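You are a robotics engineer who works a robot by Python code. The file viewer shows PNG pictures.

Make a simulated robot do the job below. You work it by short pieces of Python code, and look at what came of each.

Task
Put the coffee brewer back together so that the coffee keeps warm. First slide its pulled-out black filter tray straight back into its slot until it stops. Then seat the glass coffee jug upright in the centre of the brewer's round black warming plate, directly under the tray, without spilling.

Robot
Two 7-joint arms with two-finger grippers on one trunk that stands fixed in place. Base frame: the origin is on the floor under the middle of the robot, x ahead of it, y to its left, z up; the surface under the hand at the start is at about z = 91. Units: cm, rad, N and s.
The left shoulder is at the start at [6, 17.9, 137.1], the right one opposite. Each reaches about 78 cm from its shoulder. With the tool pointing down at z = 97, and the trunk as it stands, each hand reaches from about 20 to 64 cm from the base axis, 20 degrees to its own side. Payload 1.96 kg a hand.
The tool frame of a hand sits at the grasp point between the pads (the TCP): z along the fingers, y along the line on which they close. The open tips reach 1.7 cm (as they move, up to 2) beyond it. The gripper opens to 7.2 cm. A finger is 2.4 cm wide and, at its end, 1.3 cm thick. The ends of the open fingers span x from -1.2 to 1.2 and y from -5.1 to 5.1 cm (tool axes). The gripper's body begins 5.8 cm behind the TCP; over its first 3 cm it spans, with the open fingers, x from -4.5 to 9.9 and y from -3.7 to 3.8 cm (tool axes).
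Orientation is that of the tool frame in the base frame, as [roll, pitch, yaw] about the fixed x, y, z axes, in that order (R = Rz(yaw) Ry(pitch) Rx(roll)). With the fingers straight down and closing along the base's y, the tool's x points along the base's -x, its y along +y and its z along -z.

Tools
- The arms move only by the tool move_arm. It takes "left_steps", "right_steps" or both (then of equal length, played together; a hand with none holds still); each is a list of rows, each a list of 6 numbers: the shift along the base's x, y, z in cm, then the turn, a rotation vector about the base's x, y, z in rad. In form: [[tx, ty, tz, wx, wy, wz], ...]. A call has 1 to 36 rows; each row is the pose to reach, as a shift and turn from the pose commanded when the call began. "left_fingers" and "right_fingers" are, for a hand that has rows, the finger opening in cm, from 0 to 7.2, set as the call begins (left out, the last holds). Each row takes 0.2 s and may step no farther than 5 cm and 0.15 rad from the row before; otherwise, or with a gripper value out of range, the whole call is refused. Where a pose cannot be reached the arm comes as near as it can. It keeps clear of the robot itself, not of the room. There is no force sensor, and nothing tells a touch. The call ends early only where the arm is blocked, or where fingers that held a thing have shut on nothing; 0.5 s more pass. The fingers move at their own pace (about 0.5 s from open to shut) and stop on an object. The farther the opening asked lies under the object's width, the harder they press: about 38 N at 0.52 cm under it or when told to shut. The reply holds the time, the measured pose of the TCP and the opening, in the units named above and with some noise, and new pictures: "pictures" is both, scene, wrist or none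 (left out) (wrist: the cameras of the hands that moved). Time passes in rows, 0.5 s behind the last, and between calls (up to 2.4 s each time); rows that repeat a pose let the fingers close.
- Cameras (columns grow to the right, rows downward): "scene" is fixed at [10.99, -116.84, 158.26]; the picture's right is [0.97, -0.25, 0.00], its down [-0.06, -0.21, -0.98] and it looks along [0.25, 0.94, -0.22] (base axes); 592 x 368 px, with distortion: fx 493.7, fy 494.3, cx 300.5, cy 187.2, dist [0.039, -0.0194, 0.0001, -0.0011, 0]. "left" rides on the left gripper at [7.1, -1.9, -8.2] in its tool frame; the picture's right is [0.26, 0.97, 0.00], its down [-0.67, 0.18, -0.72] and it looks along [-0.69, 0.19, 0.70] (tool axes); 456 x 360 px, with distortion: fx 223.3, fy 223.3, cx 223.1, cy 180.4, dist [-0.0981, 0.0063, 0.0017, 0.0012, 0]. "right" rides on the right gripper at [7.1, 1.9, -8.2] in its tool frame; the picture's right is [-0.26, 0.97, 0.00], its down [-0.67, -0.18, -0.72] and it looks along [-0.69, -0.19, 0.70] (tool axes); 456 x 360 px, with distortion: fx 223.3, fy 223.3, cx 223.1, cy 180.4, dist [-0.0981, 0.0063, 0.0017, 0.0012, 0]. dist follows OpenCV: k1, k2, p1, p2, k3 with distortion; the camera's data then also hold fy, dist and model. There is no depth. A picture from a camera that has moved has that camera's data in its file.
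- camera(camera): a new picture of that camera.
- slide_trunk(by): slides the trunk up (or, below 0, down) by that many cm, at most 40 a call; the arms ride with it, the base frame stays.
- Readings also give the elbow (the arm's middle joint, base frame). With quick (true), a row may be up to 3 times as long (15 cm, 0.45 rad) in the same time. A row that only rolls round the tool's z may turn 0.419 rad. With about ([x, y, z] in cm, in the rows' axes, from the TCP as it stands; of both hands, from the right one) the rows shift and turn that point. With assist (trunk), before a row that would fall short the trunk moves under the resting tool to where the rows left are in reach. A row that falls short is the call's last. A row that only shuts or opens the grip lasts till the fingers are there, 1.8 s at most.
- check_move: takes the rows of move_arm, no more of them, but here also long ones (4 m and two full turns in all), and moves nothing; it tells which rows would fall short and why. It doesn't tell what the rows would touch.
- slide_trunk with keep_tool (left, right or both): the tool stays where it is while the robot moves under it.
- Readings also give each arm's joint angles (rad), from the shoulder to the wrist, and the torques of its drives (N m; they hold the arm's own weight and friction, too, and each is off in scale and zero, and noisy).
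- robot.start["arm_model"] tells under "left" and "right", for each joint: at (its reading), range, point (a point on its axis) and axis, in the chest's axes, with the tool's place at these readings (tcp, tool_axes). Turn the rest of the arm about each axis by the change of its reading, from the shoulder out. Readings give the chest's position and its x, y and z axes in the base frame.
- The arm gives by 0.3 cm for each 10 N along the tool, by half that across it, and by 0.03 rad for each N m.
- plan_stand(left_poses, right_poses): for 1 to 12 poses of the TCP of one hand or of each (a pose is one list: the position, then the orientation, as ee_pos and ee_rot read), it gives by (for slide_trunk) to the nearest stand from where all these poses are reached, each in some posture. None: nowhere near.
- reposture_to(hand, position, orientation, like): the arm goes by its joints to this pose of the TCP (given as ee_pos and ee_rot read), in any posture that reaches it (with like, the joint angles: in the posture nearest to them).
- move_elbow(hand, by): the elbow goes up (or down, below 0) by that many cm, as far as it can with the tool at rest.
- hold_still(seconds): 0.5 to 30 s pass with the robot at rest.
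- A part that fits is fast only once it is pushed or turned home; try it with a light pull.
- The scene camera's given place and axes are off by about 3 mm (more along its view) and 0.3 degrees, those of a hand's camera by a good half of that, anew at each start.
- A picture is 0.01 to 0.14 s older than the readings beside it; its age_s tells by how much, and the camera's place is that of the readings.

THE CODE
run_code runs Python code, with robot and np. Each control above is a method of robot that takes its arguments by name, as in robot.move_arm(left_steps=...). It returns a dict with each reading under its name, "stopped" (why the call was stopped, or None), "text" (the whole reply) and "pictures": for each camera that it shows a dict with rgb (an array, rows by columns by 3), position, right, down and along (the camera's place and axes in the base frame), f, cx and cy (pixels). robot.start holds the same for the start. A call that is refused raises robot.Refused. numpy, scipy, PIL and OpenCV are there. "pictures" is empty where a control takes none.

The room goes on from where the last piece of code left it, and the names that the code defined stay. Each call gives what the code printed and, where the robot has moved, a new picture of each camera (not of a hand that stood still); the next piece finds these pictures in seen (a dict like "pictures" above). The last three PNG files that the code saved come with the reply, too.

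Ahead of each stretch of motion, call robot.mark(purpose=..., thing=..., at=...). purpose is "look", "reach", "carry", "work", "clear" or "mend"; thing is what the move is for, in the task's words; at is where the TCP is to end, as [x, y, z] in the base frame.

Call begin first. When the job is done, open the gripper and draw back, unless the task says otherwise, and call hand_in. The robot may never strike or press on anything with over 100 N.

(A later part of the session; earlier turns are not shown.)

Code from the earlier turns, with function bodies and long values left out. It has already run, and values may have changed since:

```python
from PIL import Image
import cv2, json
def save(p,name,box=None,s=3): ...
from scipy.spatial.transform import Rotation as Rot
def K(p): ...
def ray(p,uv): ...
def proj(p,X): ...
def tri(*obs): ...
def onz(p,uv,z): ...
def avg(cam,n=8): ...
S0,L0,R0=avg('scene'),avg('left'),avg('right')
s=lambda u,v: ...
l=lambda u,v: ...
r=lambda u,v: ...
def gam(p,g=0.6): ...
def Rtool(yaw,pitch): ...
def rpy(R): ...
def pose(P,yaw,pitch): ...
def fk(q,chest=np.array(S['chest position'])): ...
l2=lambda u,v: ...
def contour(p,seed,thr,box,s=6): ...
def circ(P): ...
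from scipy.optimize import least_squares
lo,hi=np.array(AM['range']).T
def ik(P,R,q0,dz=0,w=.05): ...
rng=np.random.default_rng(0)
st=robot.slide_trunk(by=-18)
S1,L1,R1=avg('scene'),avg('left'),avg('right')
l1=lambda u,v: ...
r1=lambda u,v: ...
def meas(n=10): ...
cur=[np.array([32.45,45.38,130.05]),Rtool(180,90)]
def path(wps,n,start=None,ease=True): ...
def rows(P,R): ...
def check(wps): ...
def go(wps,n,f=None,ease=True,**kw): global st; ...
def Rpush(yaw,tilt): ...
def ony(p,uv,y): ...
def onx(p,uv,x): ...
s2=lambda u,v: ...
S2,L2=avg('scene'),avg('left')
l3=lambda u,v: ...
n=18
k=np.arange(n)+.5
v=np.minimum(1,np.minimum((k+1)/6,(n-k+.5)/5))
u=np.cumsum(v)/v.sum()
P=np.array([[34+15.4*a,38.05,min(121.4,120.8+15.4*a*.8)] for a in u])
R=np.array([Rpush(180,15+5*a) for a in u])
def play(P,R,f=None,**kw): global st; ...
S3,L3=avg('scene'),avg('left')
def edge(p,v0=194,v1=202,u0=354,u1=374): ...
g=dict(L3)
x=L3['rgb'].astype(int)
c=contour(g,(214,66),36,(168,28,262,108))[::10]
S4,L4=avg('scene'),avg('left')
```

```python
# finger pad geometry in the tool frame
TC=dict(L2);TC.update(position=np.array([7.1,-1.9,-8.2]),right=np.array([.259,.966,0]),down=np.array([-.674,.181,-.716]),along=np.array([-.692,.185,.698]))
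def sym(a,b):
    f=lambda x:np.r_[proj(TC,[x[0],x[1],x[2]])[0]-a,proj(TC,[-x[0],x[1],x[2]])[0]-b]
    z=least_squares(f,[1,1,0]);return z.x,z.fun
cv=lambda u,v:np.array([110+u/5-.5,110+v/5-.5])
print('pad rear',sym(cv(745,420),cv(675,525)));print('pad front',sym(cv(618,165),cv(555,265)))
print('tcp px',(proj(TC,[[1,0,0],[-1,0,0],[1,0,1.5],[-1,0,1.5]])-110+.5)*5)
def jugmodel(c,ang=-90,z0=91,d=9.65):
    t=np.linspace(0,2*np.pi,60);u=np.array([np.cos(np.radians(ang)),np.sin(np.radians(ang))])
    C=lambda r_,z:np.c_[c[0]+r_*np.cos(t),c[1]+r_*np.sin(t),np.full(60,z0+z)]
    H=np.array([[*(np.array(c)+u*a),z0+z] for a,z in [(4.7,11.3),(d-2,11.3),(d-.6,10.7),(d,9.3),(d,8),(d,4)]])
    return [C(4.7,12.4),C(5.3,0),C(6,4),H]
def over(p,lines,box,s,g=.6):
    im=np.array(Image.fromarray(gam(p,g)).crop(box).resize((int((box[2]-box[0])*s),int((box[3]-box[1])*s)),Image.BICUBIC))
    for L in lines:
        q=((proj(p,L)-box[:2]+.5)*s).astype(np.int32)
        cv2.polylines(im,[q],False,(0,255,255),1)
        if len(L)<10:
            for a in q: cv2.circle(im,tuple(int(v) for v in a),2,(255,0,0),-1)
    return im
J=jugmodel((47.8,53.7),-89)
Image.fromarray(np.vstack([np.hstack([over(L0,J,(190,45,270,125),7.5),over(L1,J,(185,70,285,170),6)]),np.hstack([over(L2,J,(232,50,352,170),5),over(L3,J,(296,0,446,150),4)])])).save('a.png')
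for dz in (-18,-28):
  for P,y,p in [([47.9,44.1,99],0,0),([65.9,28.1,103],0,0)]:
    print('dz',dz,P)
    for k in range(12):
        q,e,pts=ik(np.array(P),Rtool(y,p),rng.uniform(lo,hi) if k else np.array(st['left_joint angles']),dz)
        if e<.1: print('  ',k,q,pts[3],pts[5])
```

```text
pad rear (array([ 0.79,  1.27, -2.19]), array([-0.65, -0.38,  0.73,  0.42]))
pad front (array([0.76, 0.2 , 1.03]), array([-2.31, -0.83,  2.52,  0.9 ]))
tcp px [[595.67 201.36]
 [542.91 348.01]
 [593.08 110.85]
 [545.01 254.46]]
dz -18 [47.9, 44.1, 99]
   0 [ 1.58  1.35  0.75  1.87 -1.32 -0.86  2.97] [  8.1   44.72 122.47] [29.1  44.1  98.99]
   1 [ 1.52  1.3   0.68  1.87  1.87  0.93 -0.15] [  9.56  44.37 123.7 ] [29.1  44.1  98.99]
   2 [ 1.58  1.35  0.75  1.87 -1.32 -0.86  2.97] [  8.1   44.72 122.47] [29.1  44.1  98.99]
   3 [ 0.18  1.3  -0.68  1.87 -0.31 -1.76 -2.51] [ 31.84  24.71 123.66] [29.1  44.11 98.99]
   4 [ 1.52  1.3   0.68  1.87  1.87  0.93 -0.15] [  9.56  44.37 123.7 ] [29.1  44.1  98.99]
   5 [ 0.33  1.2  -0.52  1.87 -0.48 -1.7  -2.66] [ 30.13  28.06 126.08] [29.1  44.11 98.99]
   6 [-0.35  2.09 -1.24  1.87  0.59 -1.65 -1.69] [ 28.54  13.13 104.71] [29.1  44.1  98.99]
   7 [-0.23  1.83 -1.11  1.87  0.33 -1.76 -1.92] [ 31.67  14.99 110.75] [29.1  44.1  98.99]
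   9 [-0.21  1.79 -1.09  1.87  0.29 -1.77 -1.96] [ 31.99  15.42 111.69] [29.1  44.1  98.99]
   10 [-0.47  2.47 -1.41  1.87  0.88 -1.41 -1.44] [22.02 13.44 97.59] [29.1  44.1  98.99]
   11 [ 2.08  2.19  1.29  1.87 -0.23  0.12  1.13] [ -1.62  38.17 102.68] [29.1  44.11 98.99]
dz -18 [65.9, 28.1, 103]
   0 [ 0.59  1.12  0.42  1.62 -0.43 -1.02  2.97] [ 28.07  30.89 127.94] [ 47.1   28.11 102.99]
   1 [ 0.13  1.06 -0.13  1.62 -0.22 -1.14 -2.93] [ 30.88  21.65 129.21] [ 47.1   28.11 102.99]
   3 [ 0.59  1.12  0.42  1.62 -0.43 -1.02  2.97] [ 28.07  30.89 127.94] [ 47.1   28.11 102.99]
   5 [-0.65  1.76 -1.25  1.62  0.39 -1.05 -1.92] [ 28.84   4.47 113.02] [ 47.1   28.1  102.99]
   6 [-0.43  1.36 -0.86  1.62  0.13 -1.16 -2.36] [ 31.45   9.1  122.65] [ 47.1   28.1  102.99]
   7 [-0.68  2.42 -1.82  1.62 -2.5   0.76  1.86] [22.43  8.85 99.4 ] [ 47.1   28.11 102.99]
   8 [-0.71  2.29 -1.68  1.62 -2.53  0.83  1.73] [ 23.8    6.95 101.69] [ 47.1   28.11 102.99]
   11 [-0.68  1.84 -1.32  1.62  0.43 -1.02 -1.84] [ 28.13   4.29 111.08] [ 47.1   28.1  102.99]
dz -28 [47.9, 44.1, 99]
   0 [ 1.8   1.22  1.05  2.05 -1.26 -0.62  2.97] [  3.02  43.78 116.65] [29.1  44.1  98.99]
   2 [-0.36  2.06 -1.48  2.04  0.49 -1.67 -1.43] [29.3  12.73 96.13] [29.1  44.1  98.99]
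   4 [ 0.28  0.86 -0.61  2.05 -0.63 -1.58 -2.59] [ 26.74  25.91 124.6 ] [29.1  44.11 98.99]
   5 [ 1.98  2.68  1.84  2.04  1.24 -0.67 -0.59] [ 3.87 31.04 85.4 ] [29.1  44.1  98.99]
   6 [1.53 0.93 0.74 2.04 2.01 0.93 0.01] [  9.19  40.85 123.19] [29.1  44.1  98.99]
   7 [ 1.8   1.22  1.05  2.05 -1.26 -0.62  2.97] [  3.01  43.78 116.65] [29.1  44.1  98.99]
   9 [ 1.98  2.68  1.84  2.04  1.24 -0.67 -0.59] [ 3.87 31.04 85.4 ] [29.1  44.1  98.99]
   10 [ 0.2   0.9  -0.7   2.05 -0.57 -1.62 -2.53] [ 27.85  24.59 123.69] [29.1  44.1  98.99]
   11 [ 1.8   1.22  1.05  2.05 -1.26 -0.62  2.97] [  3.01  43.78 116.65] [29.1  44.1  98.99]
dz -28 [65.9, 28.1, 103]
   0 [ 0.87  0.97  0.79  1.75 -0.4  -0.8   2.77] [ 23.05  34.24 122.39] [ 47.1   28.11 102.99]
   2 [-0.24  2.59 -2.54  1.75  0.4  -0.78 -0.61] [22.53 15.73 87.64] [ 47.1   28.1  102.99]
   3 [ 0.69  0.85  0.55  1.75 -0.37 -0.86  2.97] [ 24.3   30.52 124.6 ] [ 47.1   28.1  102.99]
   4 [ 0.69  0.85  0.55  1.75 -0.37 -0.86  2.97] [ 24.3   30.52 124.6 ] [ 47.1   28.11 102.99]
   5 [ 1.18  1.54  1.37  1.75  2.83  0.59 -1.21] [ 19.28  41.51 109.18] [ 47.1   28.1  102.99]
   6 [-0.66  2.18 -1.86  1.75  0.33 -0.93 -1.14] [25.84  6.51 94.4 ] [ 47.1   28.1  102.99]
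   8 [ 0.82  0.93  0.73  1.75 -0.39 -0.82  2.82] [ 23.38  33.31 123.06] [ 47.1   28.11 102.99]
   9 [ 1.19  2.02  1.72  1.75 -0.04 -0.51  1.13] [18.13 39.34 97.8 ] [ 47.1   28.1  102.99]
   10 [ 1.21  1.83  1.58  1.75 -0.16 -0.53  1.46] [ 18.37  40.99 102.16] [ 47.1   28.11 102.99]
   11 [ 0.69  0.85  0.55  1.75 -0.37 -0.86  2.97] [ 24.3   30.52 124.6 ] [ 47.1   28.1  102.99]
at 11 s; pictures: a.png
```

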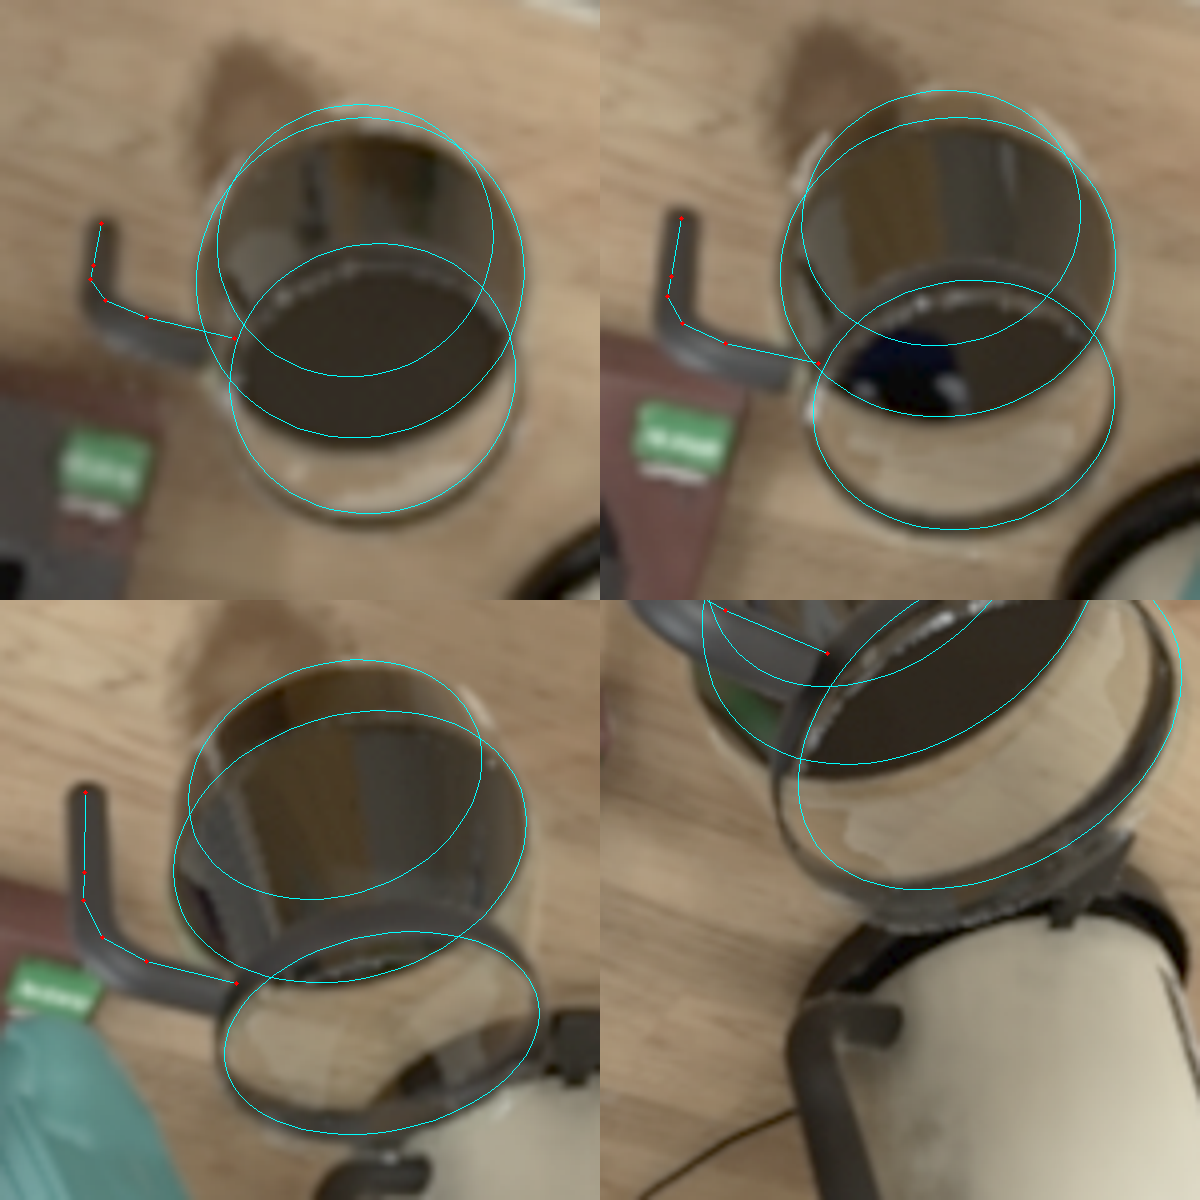

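```python
Rp=Rpush(180,20)
for y,p in [(0,0),(8,0),(15,0),(15,4),(25,0),(40,0)]:
    print(y,p)
    u=Rtool(y,0)[:,2];H=np.array([48.1,44,99.3])
    def tcp(c,z,yy):
        a=np.radians(yy-y-90);return [c[0]+9.6*np.cos(a),c[1]+9.6*np.sin(a),z]
    check([([46,38.5,121],Rp),([42,42,117],Rtool(130,75)),([41,45,112],Rtool(75,45)),([41,44,105],Rtool(40,18)),(H-6*u,Rtool(y+5,p)),(H,Rtool(y,p)),(H+[0,0,7],Rtool(y,p)),(tcp([56,42],106,y),Rtool(y,p)),(tcp([65.9,37.8],106,0),Rtool(0,p)),(tcp([65.9,37.8],103,0),Rtool(0,p))])
J=jugmodel((48.2,53.55),-88,z0=91.2)
def show4(J): Image.fromarray(np.vstack([np.hstack([over(L0,J,(190,45,270,125),7.5),over(L1,J,(185,70,285,170),6)]),np.hstack([over(L2,J,(232,50,352,170),5),over(L3,J,(296,0,446,150),4)])])).save('a.png')
o0=lambda u,v:(L0,(190+u/7.5-.5,45+v/7.5-.5));o1=lambda u,v:(L1,(185+(u-600)/6-.5,70+v/6-.5));o2=lambda u,v:(L2,(232+u/5-.5,50+(v-600)/5-.5));o3=lambda u,v:(L3,(296+(u-600)/4-.5,(v-600)/4-.5))
print('root',tri(o0(225,358),o1(806,376),o2(224,1000),o3(805,675)))
print('bend',tri(o0(105,315),o1(680,337),o2(105,952),o3(668,612)))
print('end',tri(o0(102,230),o1(683,224),o2(86,800),r(617,44)))
show4(J)
Image.fromarray(over(S0,J,(250,210,320,280),12)).save('b.png')
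```

```text
0 0
every row is in reach
8 0
every row is in reach
15 0
every row is in reach
15 4
every row is in reach
25 0
every row is in reach
40 0
every row is in reach
root (array([ 48.53,  48.83, 102.37]), [0.07, 0.14, 0.08, 0.03])
bend (array([ 48.39,  44.79, 101.94]), [0.07, 0.15, 0.12, 0.22])
end (array([48.42, 44.16, 94.61]), [0.09, 0.05, 0.13, 0.07])
at 11 s; pictures: scene, a.png, b.png
```

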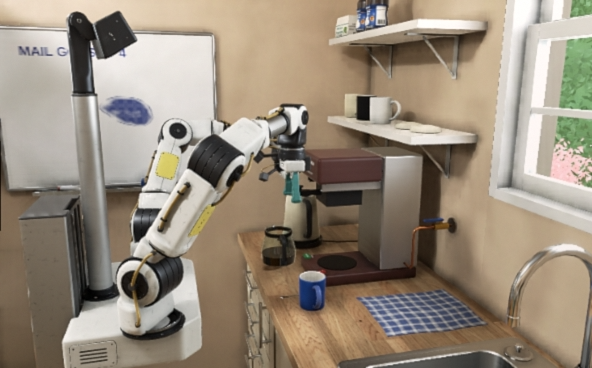

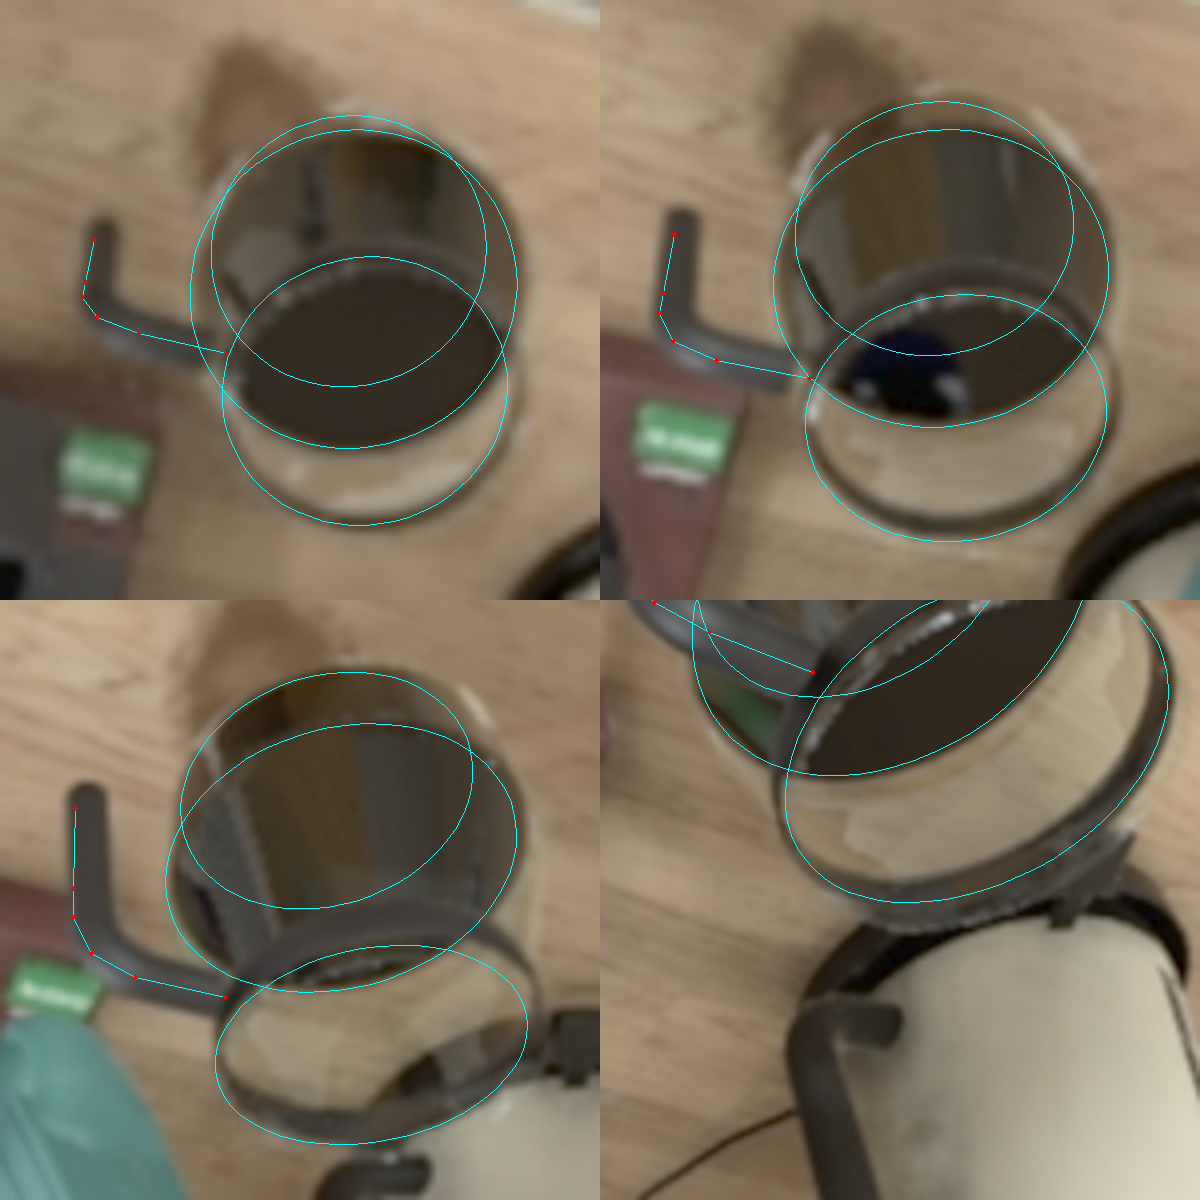

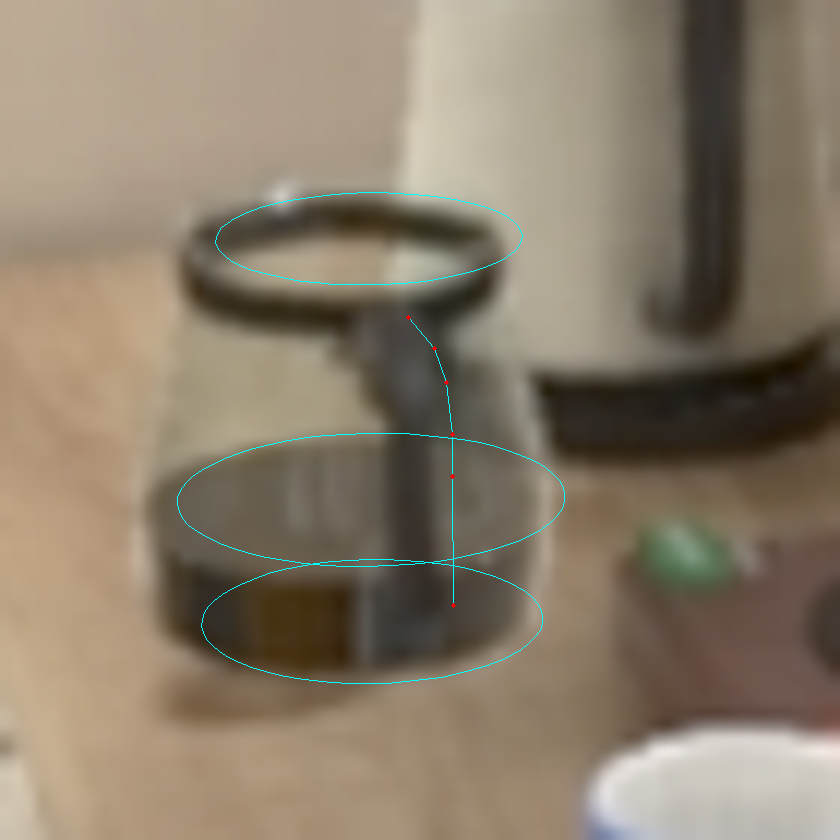

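```python
RG=Rtool(5,0)
wps=[([46.5,38.2,121.3],Rp),([42,41,117],Rtool(130,75)),([41,43.5,111.5],Rtool(75,45)),([41,43.5,104.5],Rtool(38,17)),([43.6,43.7,98.6],RG)]
P,R=path(wps,35)
rs=Rot.from_matrix(R);print(max((rs[i+1]*rs[i].inv()).magnitude() for i in range(len(R)-1)))
t=robot.check_move(left_steps=rows(P,R))['text'];print(t)
if t.startswith('every'):
    robot.mark(purpose="clear",thing="black filter tray",at=[46.5,38.2,121.3])
    go(wps[:1],3,ease=False)
    robot.mark(purpose="reach",thing="glass coffee jug",at=[43.6,43.7,98.6])
    go(wps[1:],31,f=3.1)
    S5,L5=avg('scene'),avg('left')
    print('tray rear edge',edge(S5))
    J=jugmodel((48.4,53.75),-90,z0=90.9,d=9.6)
    Image.fromarray(over(L5,J,(0,0,456,360),2.5)).save('a.png')
    save(gam(S5,.7),'b.png',(200,170,380,310),6)
```

```text
0.14290267225097988
every row is in reach
stopped None cmd [ 46.5  38.2 121.3] meas [46.38, 37.94, 121.36] rot err [ 0.14 -0.05 -0.1 ] grip 0.02 
 q [1.578, 0.456, 1.314, 1.689, 2.763, -1.005, 2.925] tau [-0.38, -5.97, 3.57, -6.48, 0.09, 0.27, 0.0] elbow [9.13, 30.31, 143.15] chest [0.32, 0.23, 119.15]
Traceback (most recent call last):
  File "code15", line 11, in <module>
    go(wps[1:],31,f=3.1)
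    ~~^^^^^^^^^^^^^^^^^^
  File "code6", line 34, in go
    st=robot.move_arm(left_steps=rows(P,R),**kw)
Refused: row 9 steps farther than a row can; nothing moved
at 12 s; pictures: scene, left
```

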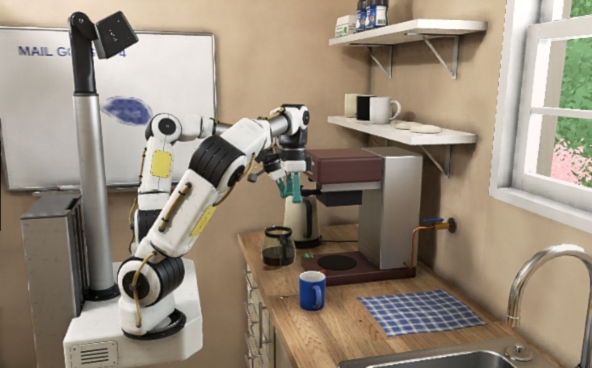

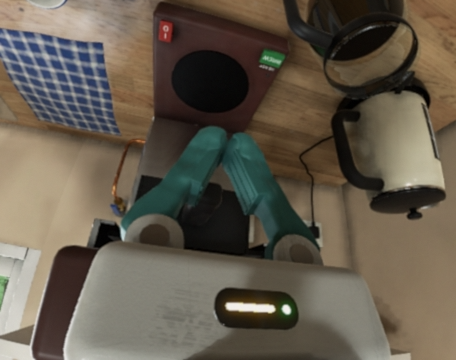

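```python
S4b,L4b=avg('scene'),avg('left');print('tray rear edge',edge(S4b))
P,R=path(wps[1:],34)
rs=Rot.from_matrix(R);m=max((rs[i+1]*rs[i].inv()).magnitude() for i in range(len(R)-1))
rw=np.array(rows(P,R));print(m,np.linalg.norm(np.diff(rw[:,3:],axis=0),axis=1))
t=robot.check_move(left_steps=rows(P,R))['text'];print(t)
if t.startswith('every') and m<.149:
    robot.mark(purpose="reach",thing="glass coffee jug",at=[43.6,43.7,98.6])
    play(P,R,f=3.1)
    S5,L5=avg('scene'),avg('left')
    J=jugmodel((48.4,53.75),-90,z0=90.9,d=9.6)
    Image.fromarray(over(L5,J,(0,0,456,360),2.5)).save('a.png')
    save(gam(S5,.7),'b.png',(200,170,380,310),6)
```

```text
tray rear edge [ 71.11  31.9  119.34]
0.14054602796959584 [0.02 0.04 0.06 0.07 0.09 0.11 0.12 0.14 0.14 0.14 0.14 0.14 0.14 0.14 0.14 0.14 0.14 0.14 0.14 0.16 0.16 0.16 0.16 0.16 0.17 0.16 0.14 0.12 0.1  0.08 0.06
 0.03 0.01]
every row is in reach
stopped None cmd [43.6 43.7 98.6] meas [43.52, 43.59, 98.7] rot err [0.04 0.02 0.08] grip 3.08 
 q [1.485, 1.176, 0.527, 2.047, -1.121, -1.141, 2.913] tau [-0.17, -9.96, 4.91, -1.41, -0.21, -1.12, 0.05] elbow [9.82, 43.5, 126.86] chest [0.27, 0.27, 119.13]
at 19 s; pictures: scene, left, a.png, b.png
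```

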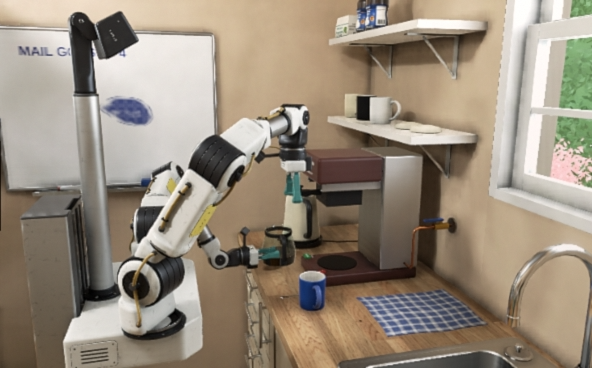

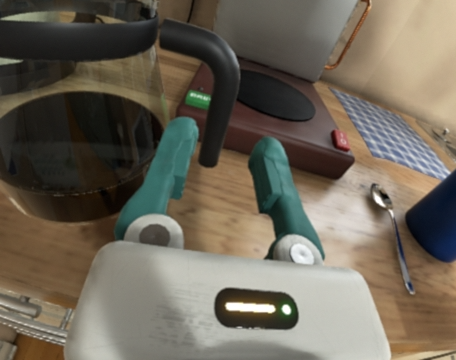

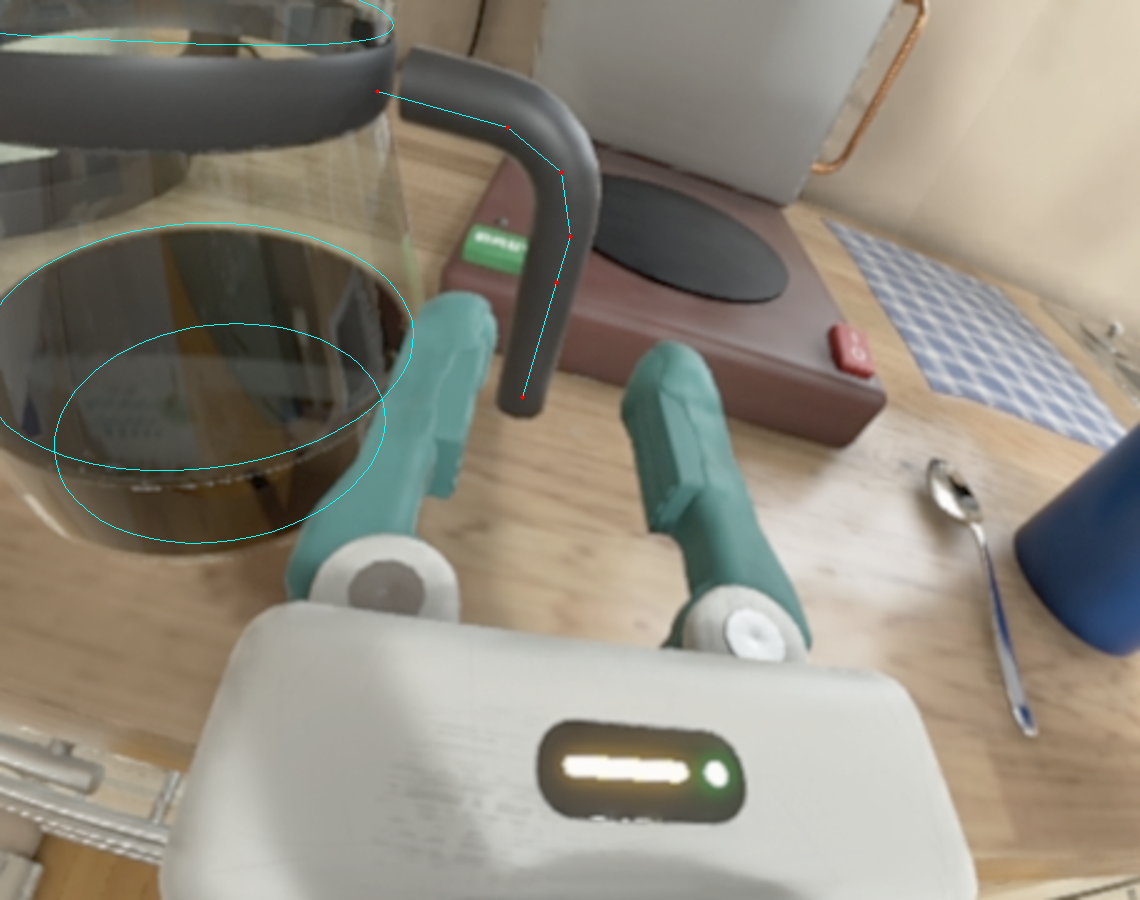

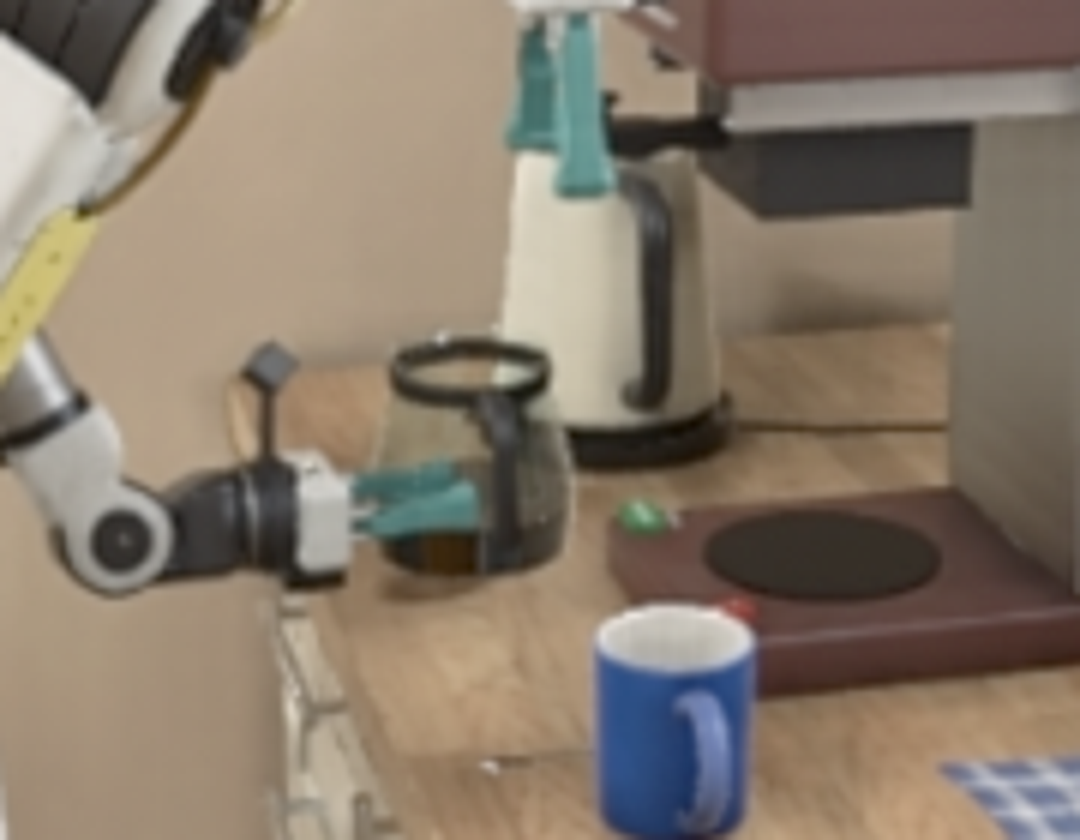

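```python
o5=lambda u,v:(L5,(u/2.5-.5,v/2.5-.5))
print('end',tri(o1(683,224),o2(86,800),o5(520,402)),'root',tri(o2(224,1000),o3(805,675),o5(400,80)))
print(onx(*o5(552,280),48.2),onx(*o5(527,380),48.2),onx(*o5(523,272),48.2),onx(*o5(582,288),48.2))
robot.mark(purpose="reach",thing="glass coffee jug",at=[47.9,44.15,98.6])
go([([47.9,44.15,98.6],RG)],6)
S6,L6=avg('scene'),avg('left')
Image.fromarray(over(L6,J,(0,0,456,360),2.5)).save('a.png')
save(gam(S6,.7),'b.png',(230,210,320,280),11)
```

```text
end (array([48.28, 44.18, 94.84]), [0.05, 0.07, 0.04]) root (array([ 48.47,  48.71, 102.54]), [0.11, 0.02, 0.1])
[48.2  44.28 99.04] [48.2  44.17 95.74] [48.2  45.04 99.03] [48.2  43.5  99.06]
stopped None cmd [47.9  44.15 98.6 ] meas [47.71, 44.08, 98.64] rot err [ 0.03  0.03 -0.04] grip 3.08 
 q [1.4, 1.222, 0.572, 1.927, -1.056, -1.077, 2.927] tau [0.18, -11.29, 5.39, -1.4, -0.15, -1.12, 0.0] elbow [12.34, 43.32, 125.72] chest [0.3, 0.28, 119.13]
at 20 s; pictures: scene, left, a.png, b.png
```

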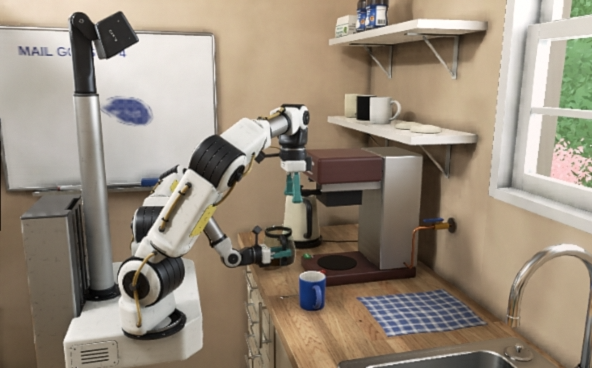

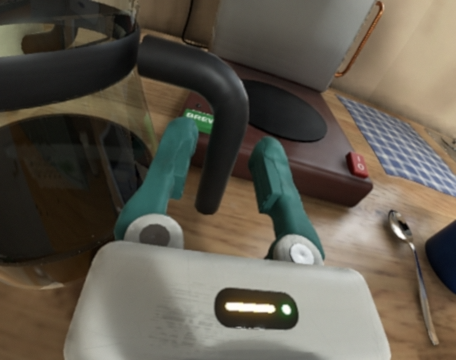

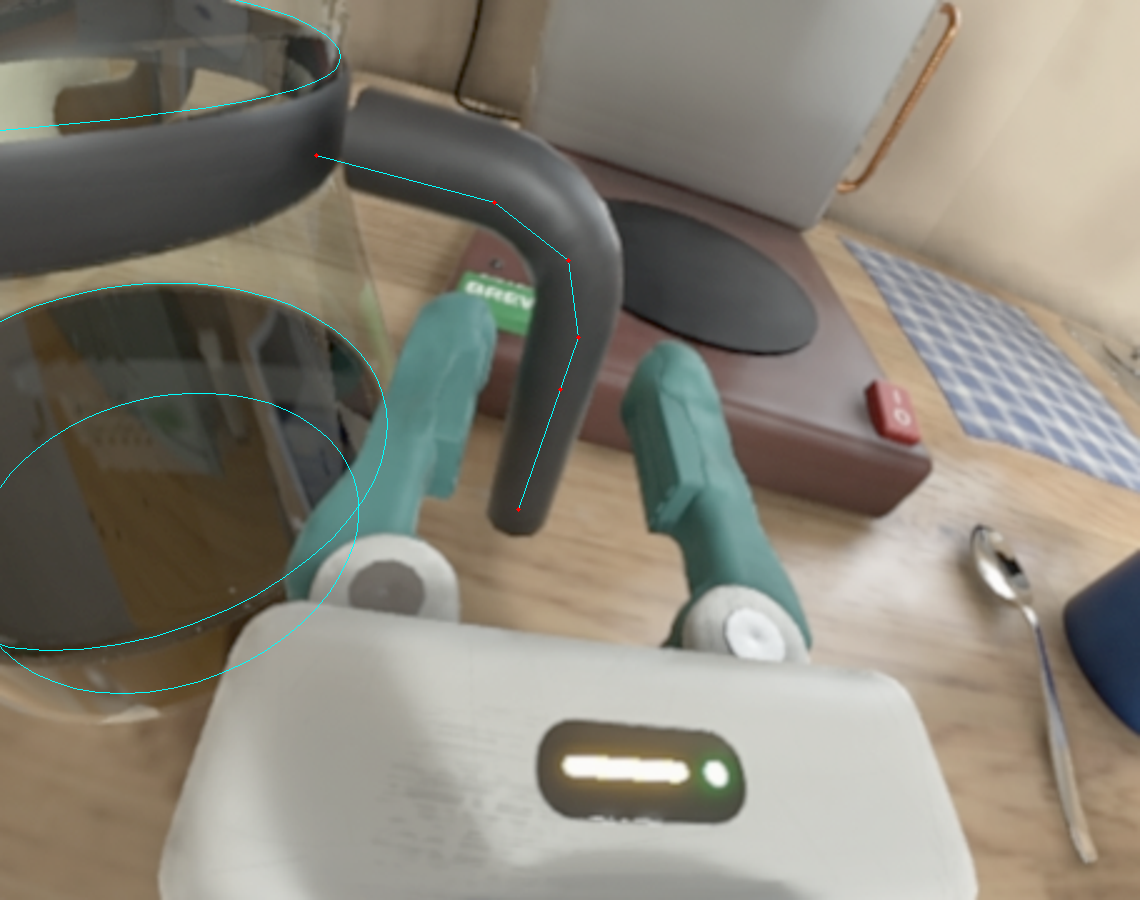

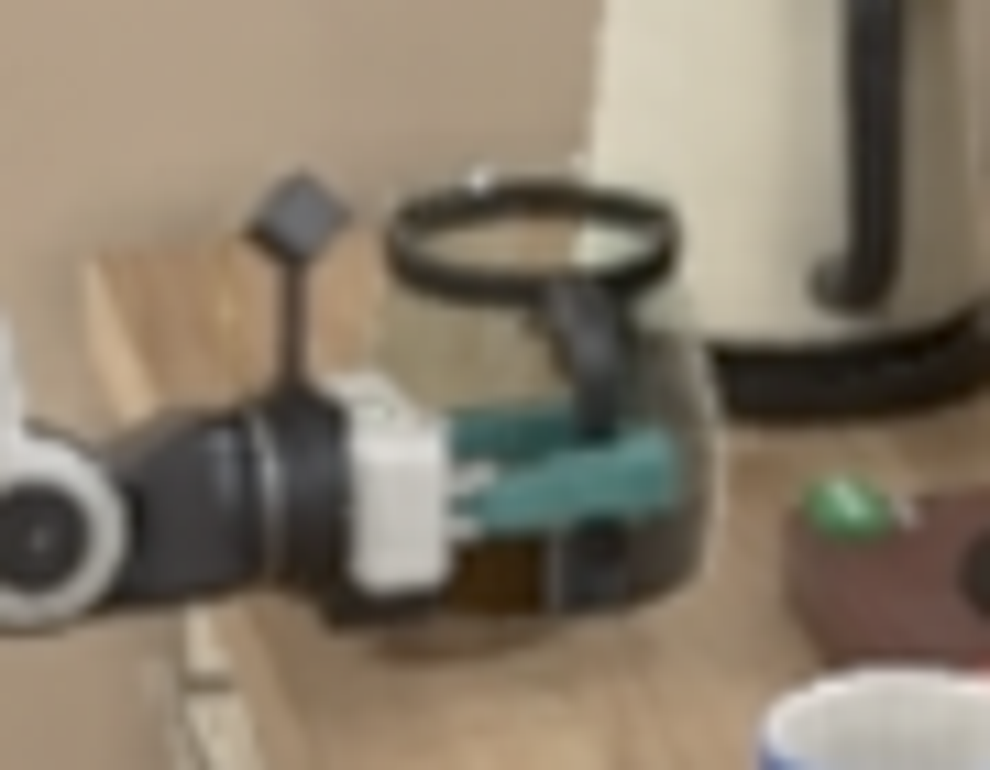

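```python
robot.mark(purpose="reach",thing="glass coffee jug",at=[47.9,44.2,98.6])
play([np.array([47.9,44.2,98.6])]*2,[RG]*2,f=0)
S7,L7=avg('scene'),avg('left');g7=st
Image.fromarray(over(L7,J,(0,0,456,360),2.5)).save('a.png')
save(gam(S7,.7),'b.png',(230,210,320,280),11)
```

```text
stopped None cmd [47.9 44.2 98.6] meas [47.7, 44.13, 98.59] rot err [-0.62  0.03  0.18] grip 0.95 
 q [1.401, 1.223, 0.572, 1.927, -1.056, -1.075, 2.937] tau [-0.08, -11.45, 5.6, -1.66, -0.52, -1.26, -0.3] elbow [12.34, 43.32, 125.72] chest [0.26, 0.21, 119.09]
at 22 s; pictures: scene, left, a.png, b.png
```

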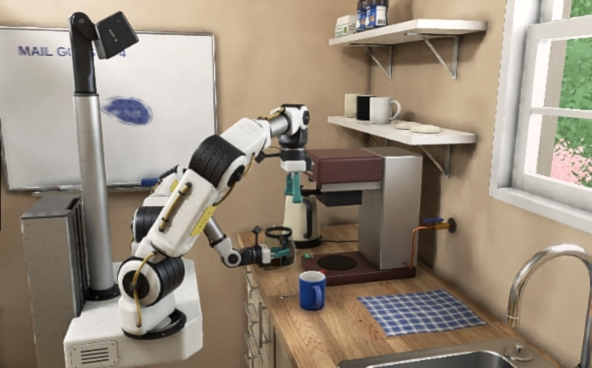

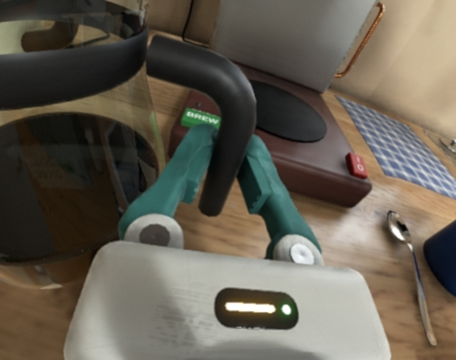

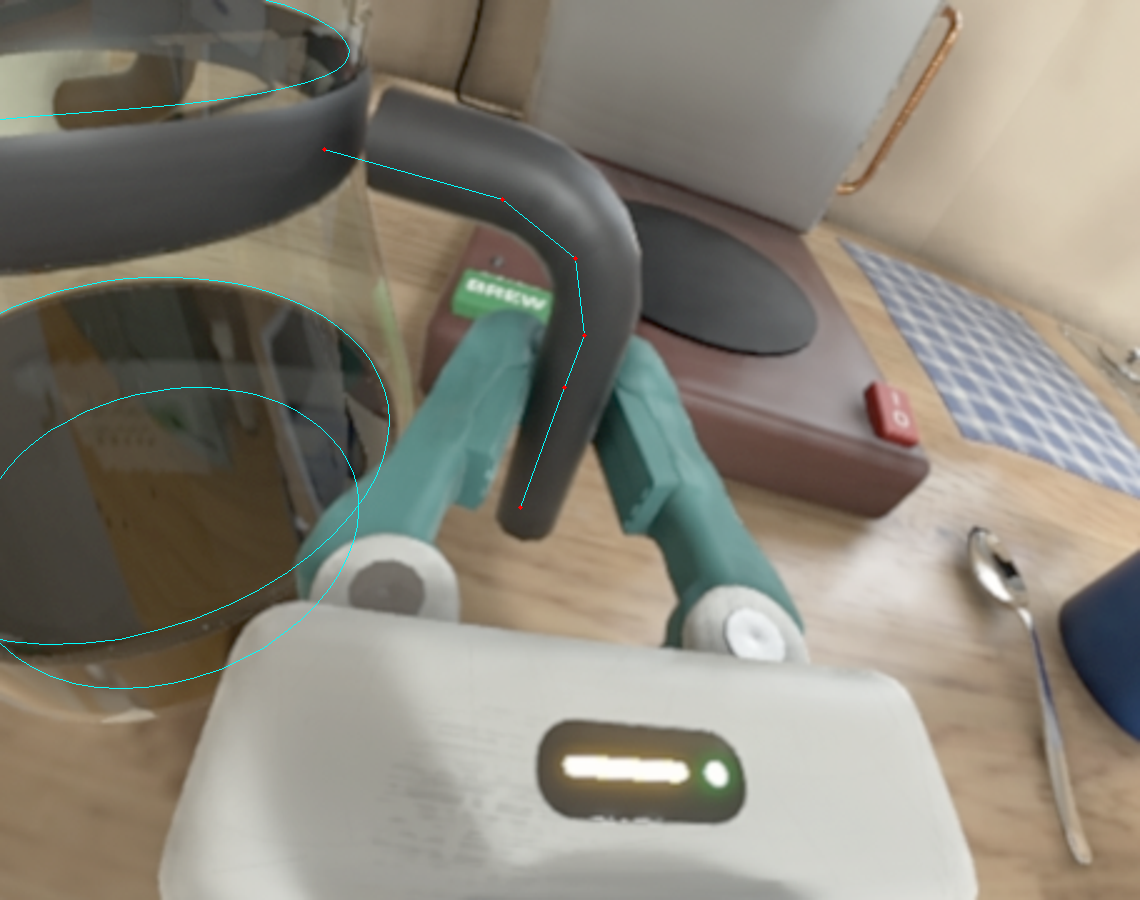

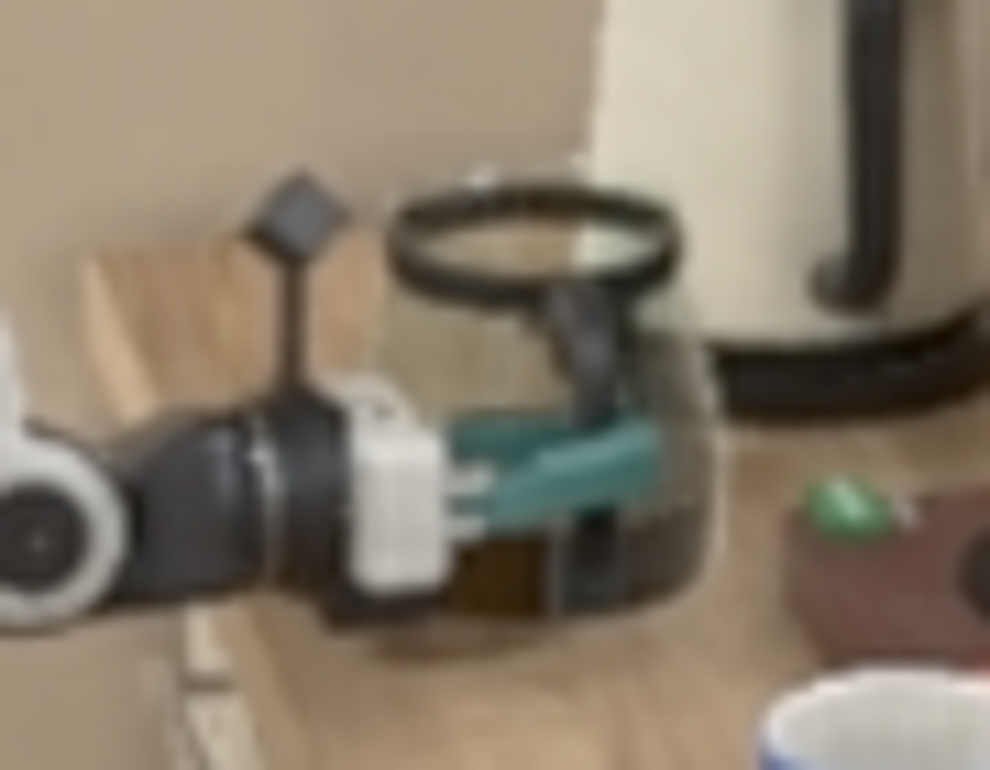

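```python
robot.mark(purpose="carry",thing="glass coffee jug",at=[47.9,44.2,101.6])
go([([47.9,44.2,101.6],RG)],5)
S8,L8=avg('scene'),avg('left');g8=st
J8=jugmodel((48.4,53.75),-90,z0=93.8,d=9.6)
Image.fromarray(over(L8,J8,(0,0,456,360),2.5)).save('a.png')
save(gam(S8,.7),'b.png',(230,210,320,280),11)
```

```text
stopped None cmd [ 47.9  44.2 101.6] meas [47.71, 43.96, 101.61] rot err [-0.55  0.29  0.18] grip 0.95 
 q [1.429, 1.121, 0.613, 2.002, -1.019, -1.049, 2.951] tau [-0.43, -13.63, 7.75, -3.83, -0.86, -2.67, -0.56] elbow [11.71, 42.71, 128.31] chest [0.33, 0.18, 119.08]
at 23 s; pictures: scene, left, a.png, b.png
```

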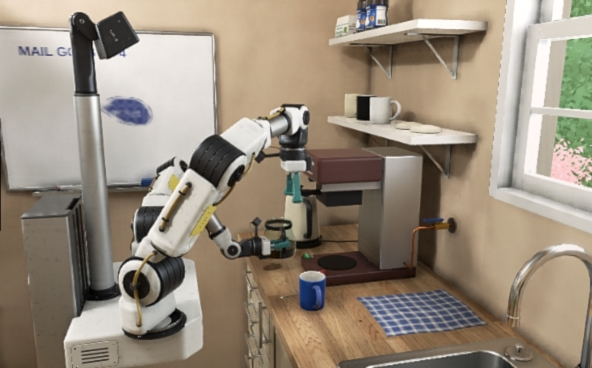

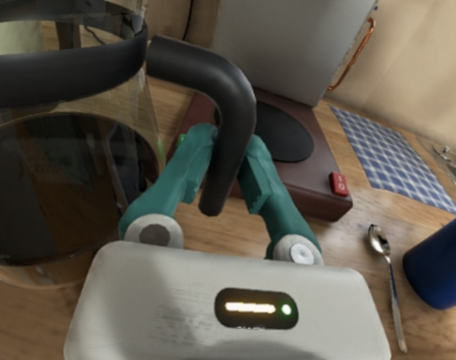

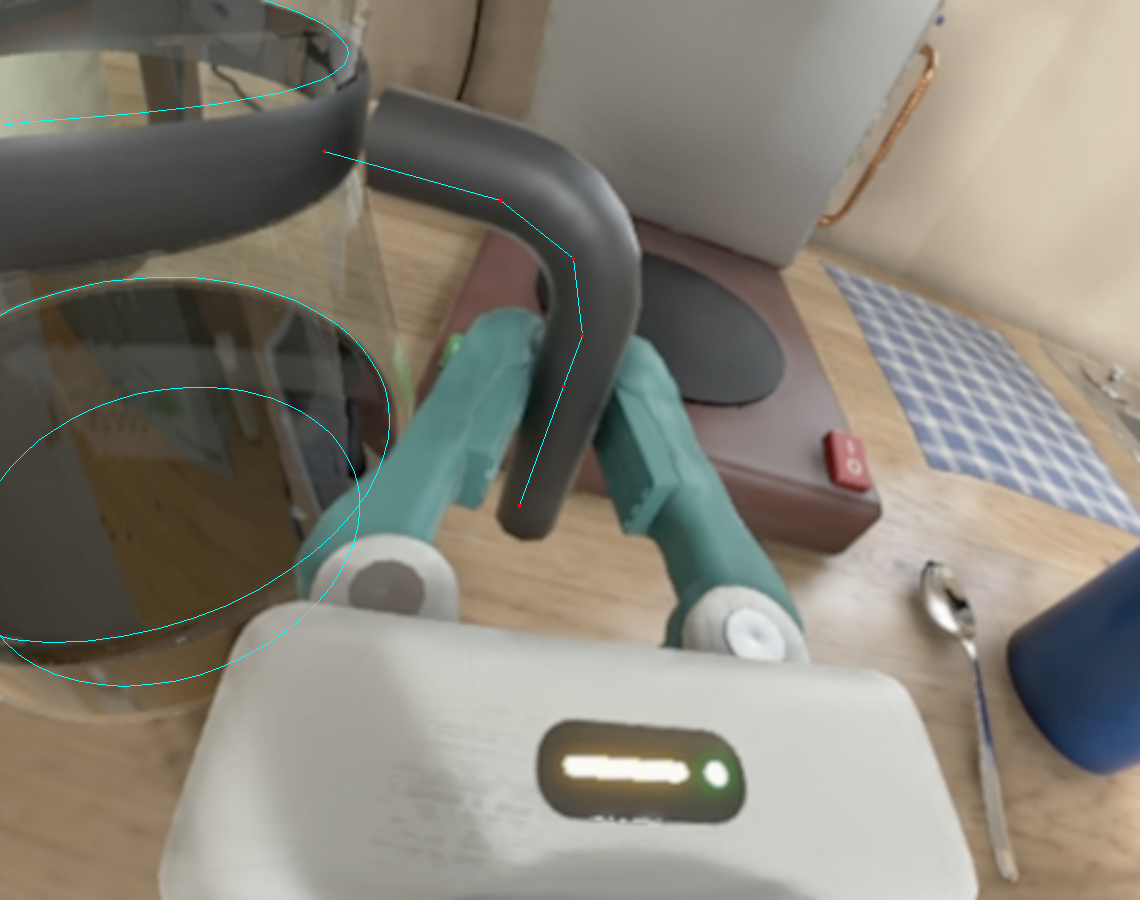

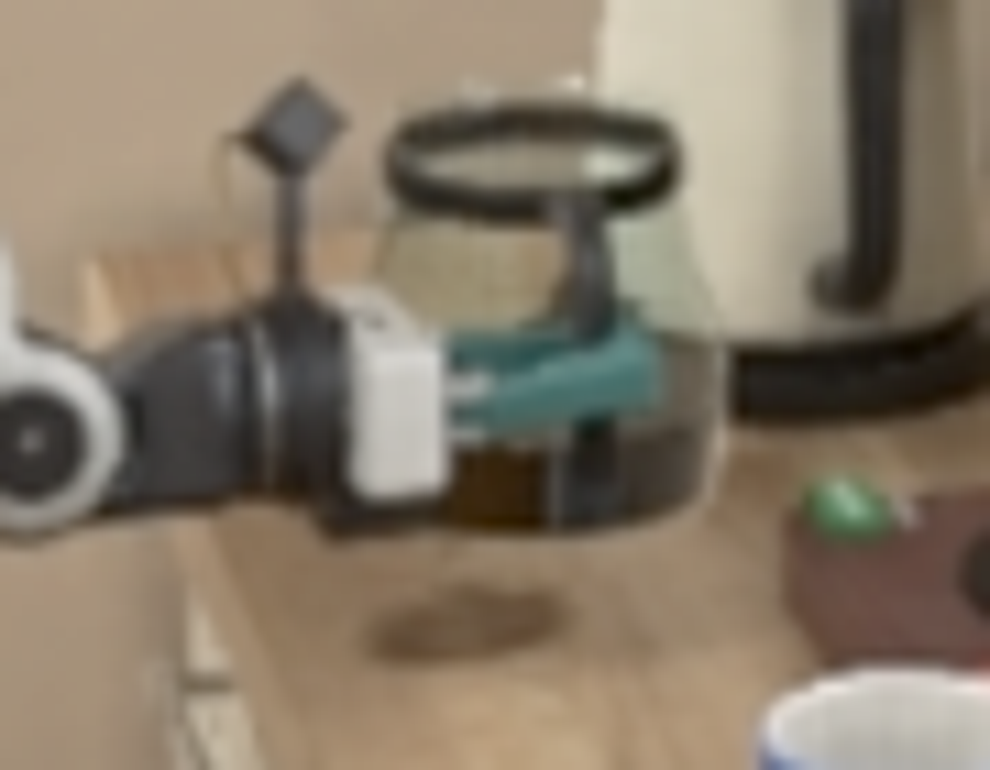

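```python
o6=lambda u,v:(L6,(u/2.5-.5,v/2.5-.5))
pp=[(620,201),(680,211),(740,235),(790,270),(817,318),(800,348),(760,354),(700,345),(650,326),(625,310)]
for z in (94.8,95,95.2): print(z,circ(np.array([onz(*o6(*u),z) for u in pp])))
RF=Rtool(0,0)
wps=[([48.1,43,104.4],RG),([50.5,37,105.4],Rtool(4,0)),([56.5,30.6,105.4],Rtool(1.5,0)),([62,28.7,105.0],RF),([64.65,28.45,104.0],RF)]
P,R=path(wps,24)
t=robot.check_move(left_steps=rows(P,R))['text'];print(t)
if t.startswith('every'):
    robot.mark(purpose="carry",thing="glass coffee jug",at=[64.65,28.45,104.0])
    play(P,R)
    S9,L9,R9=avg('scene'),avg('left'),avg('right')
    tt=np.linspace(0,2*np.pi,60);PL=np.c_[65.9+7*np.cos(tt),37.8+7*np.sin(tt),np.full(60,95)]
    J9=jugmodel((65.9,37.8),-95,z0=96.2,d=9.55)+[PL]
    Image.fromarray(over(L9,J9,(0,0,456,360),2.5)).save('a.png')
    save(gam(S9,.7),'b.png',(280,195,390,290),10)
    Image.fromarray(over(R9,J9,(346,50,456,170),9)).save('c.png')
```

```text
94.8 (array([66.45, 37.76]), np.float64(7.37), np.float64(0.27))
95 (array([65.96, 37.9 ]), np.float64(7.23), np.float64(0.26))
95.2 (array([65.47, 38.04]), np.float64(7.1), np.float64(0.26))
every row is in reach
stopped None cmd [ 64.65  28.45 104.  ] meas [64.61, 28.42, 104.05] rot err [-0.08  0.14 -0.21] grip 0.95 
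 q [0.963, 1.286, 0.857, 1.723, -0.571, -0.883, 2.604] tau [-0.63, -14.93, 10.03, -4.3, -1.62, -2.23, -0.56] elbow [23.34, 38.23, 124.58] chest [0.32, 0.19, 119.08]
at 28 s; pictures: scene, left, a.png, b.png, c.png
```

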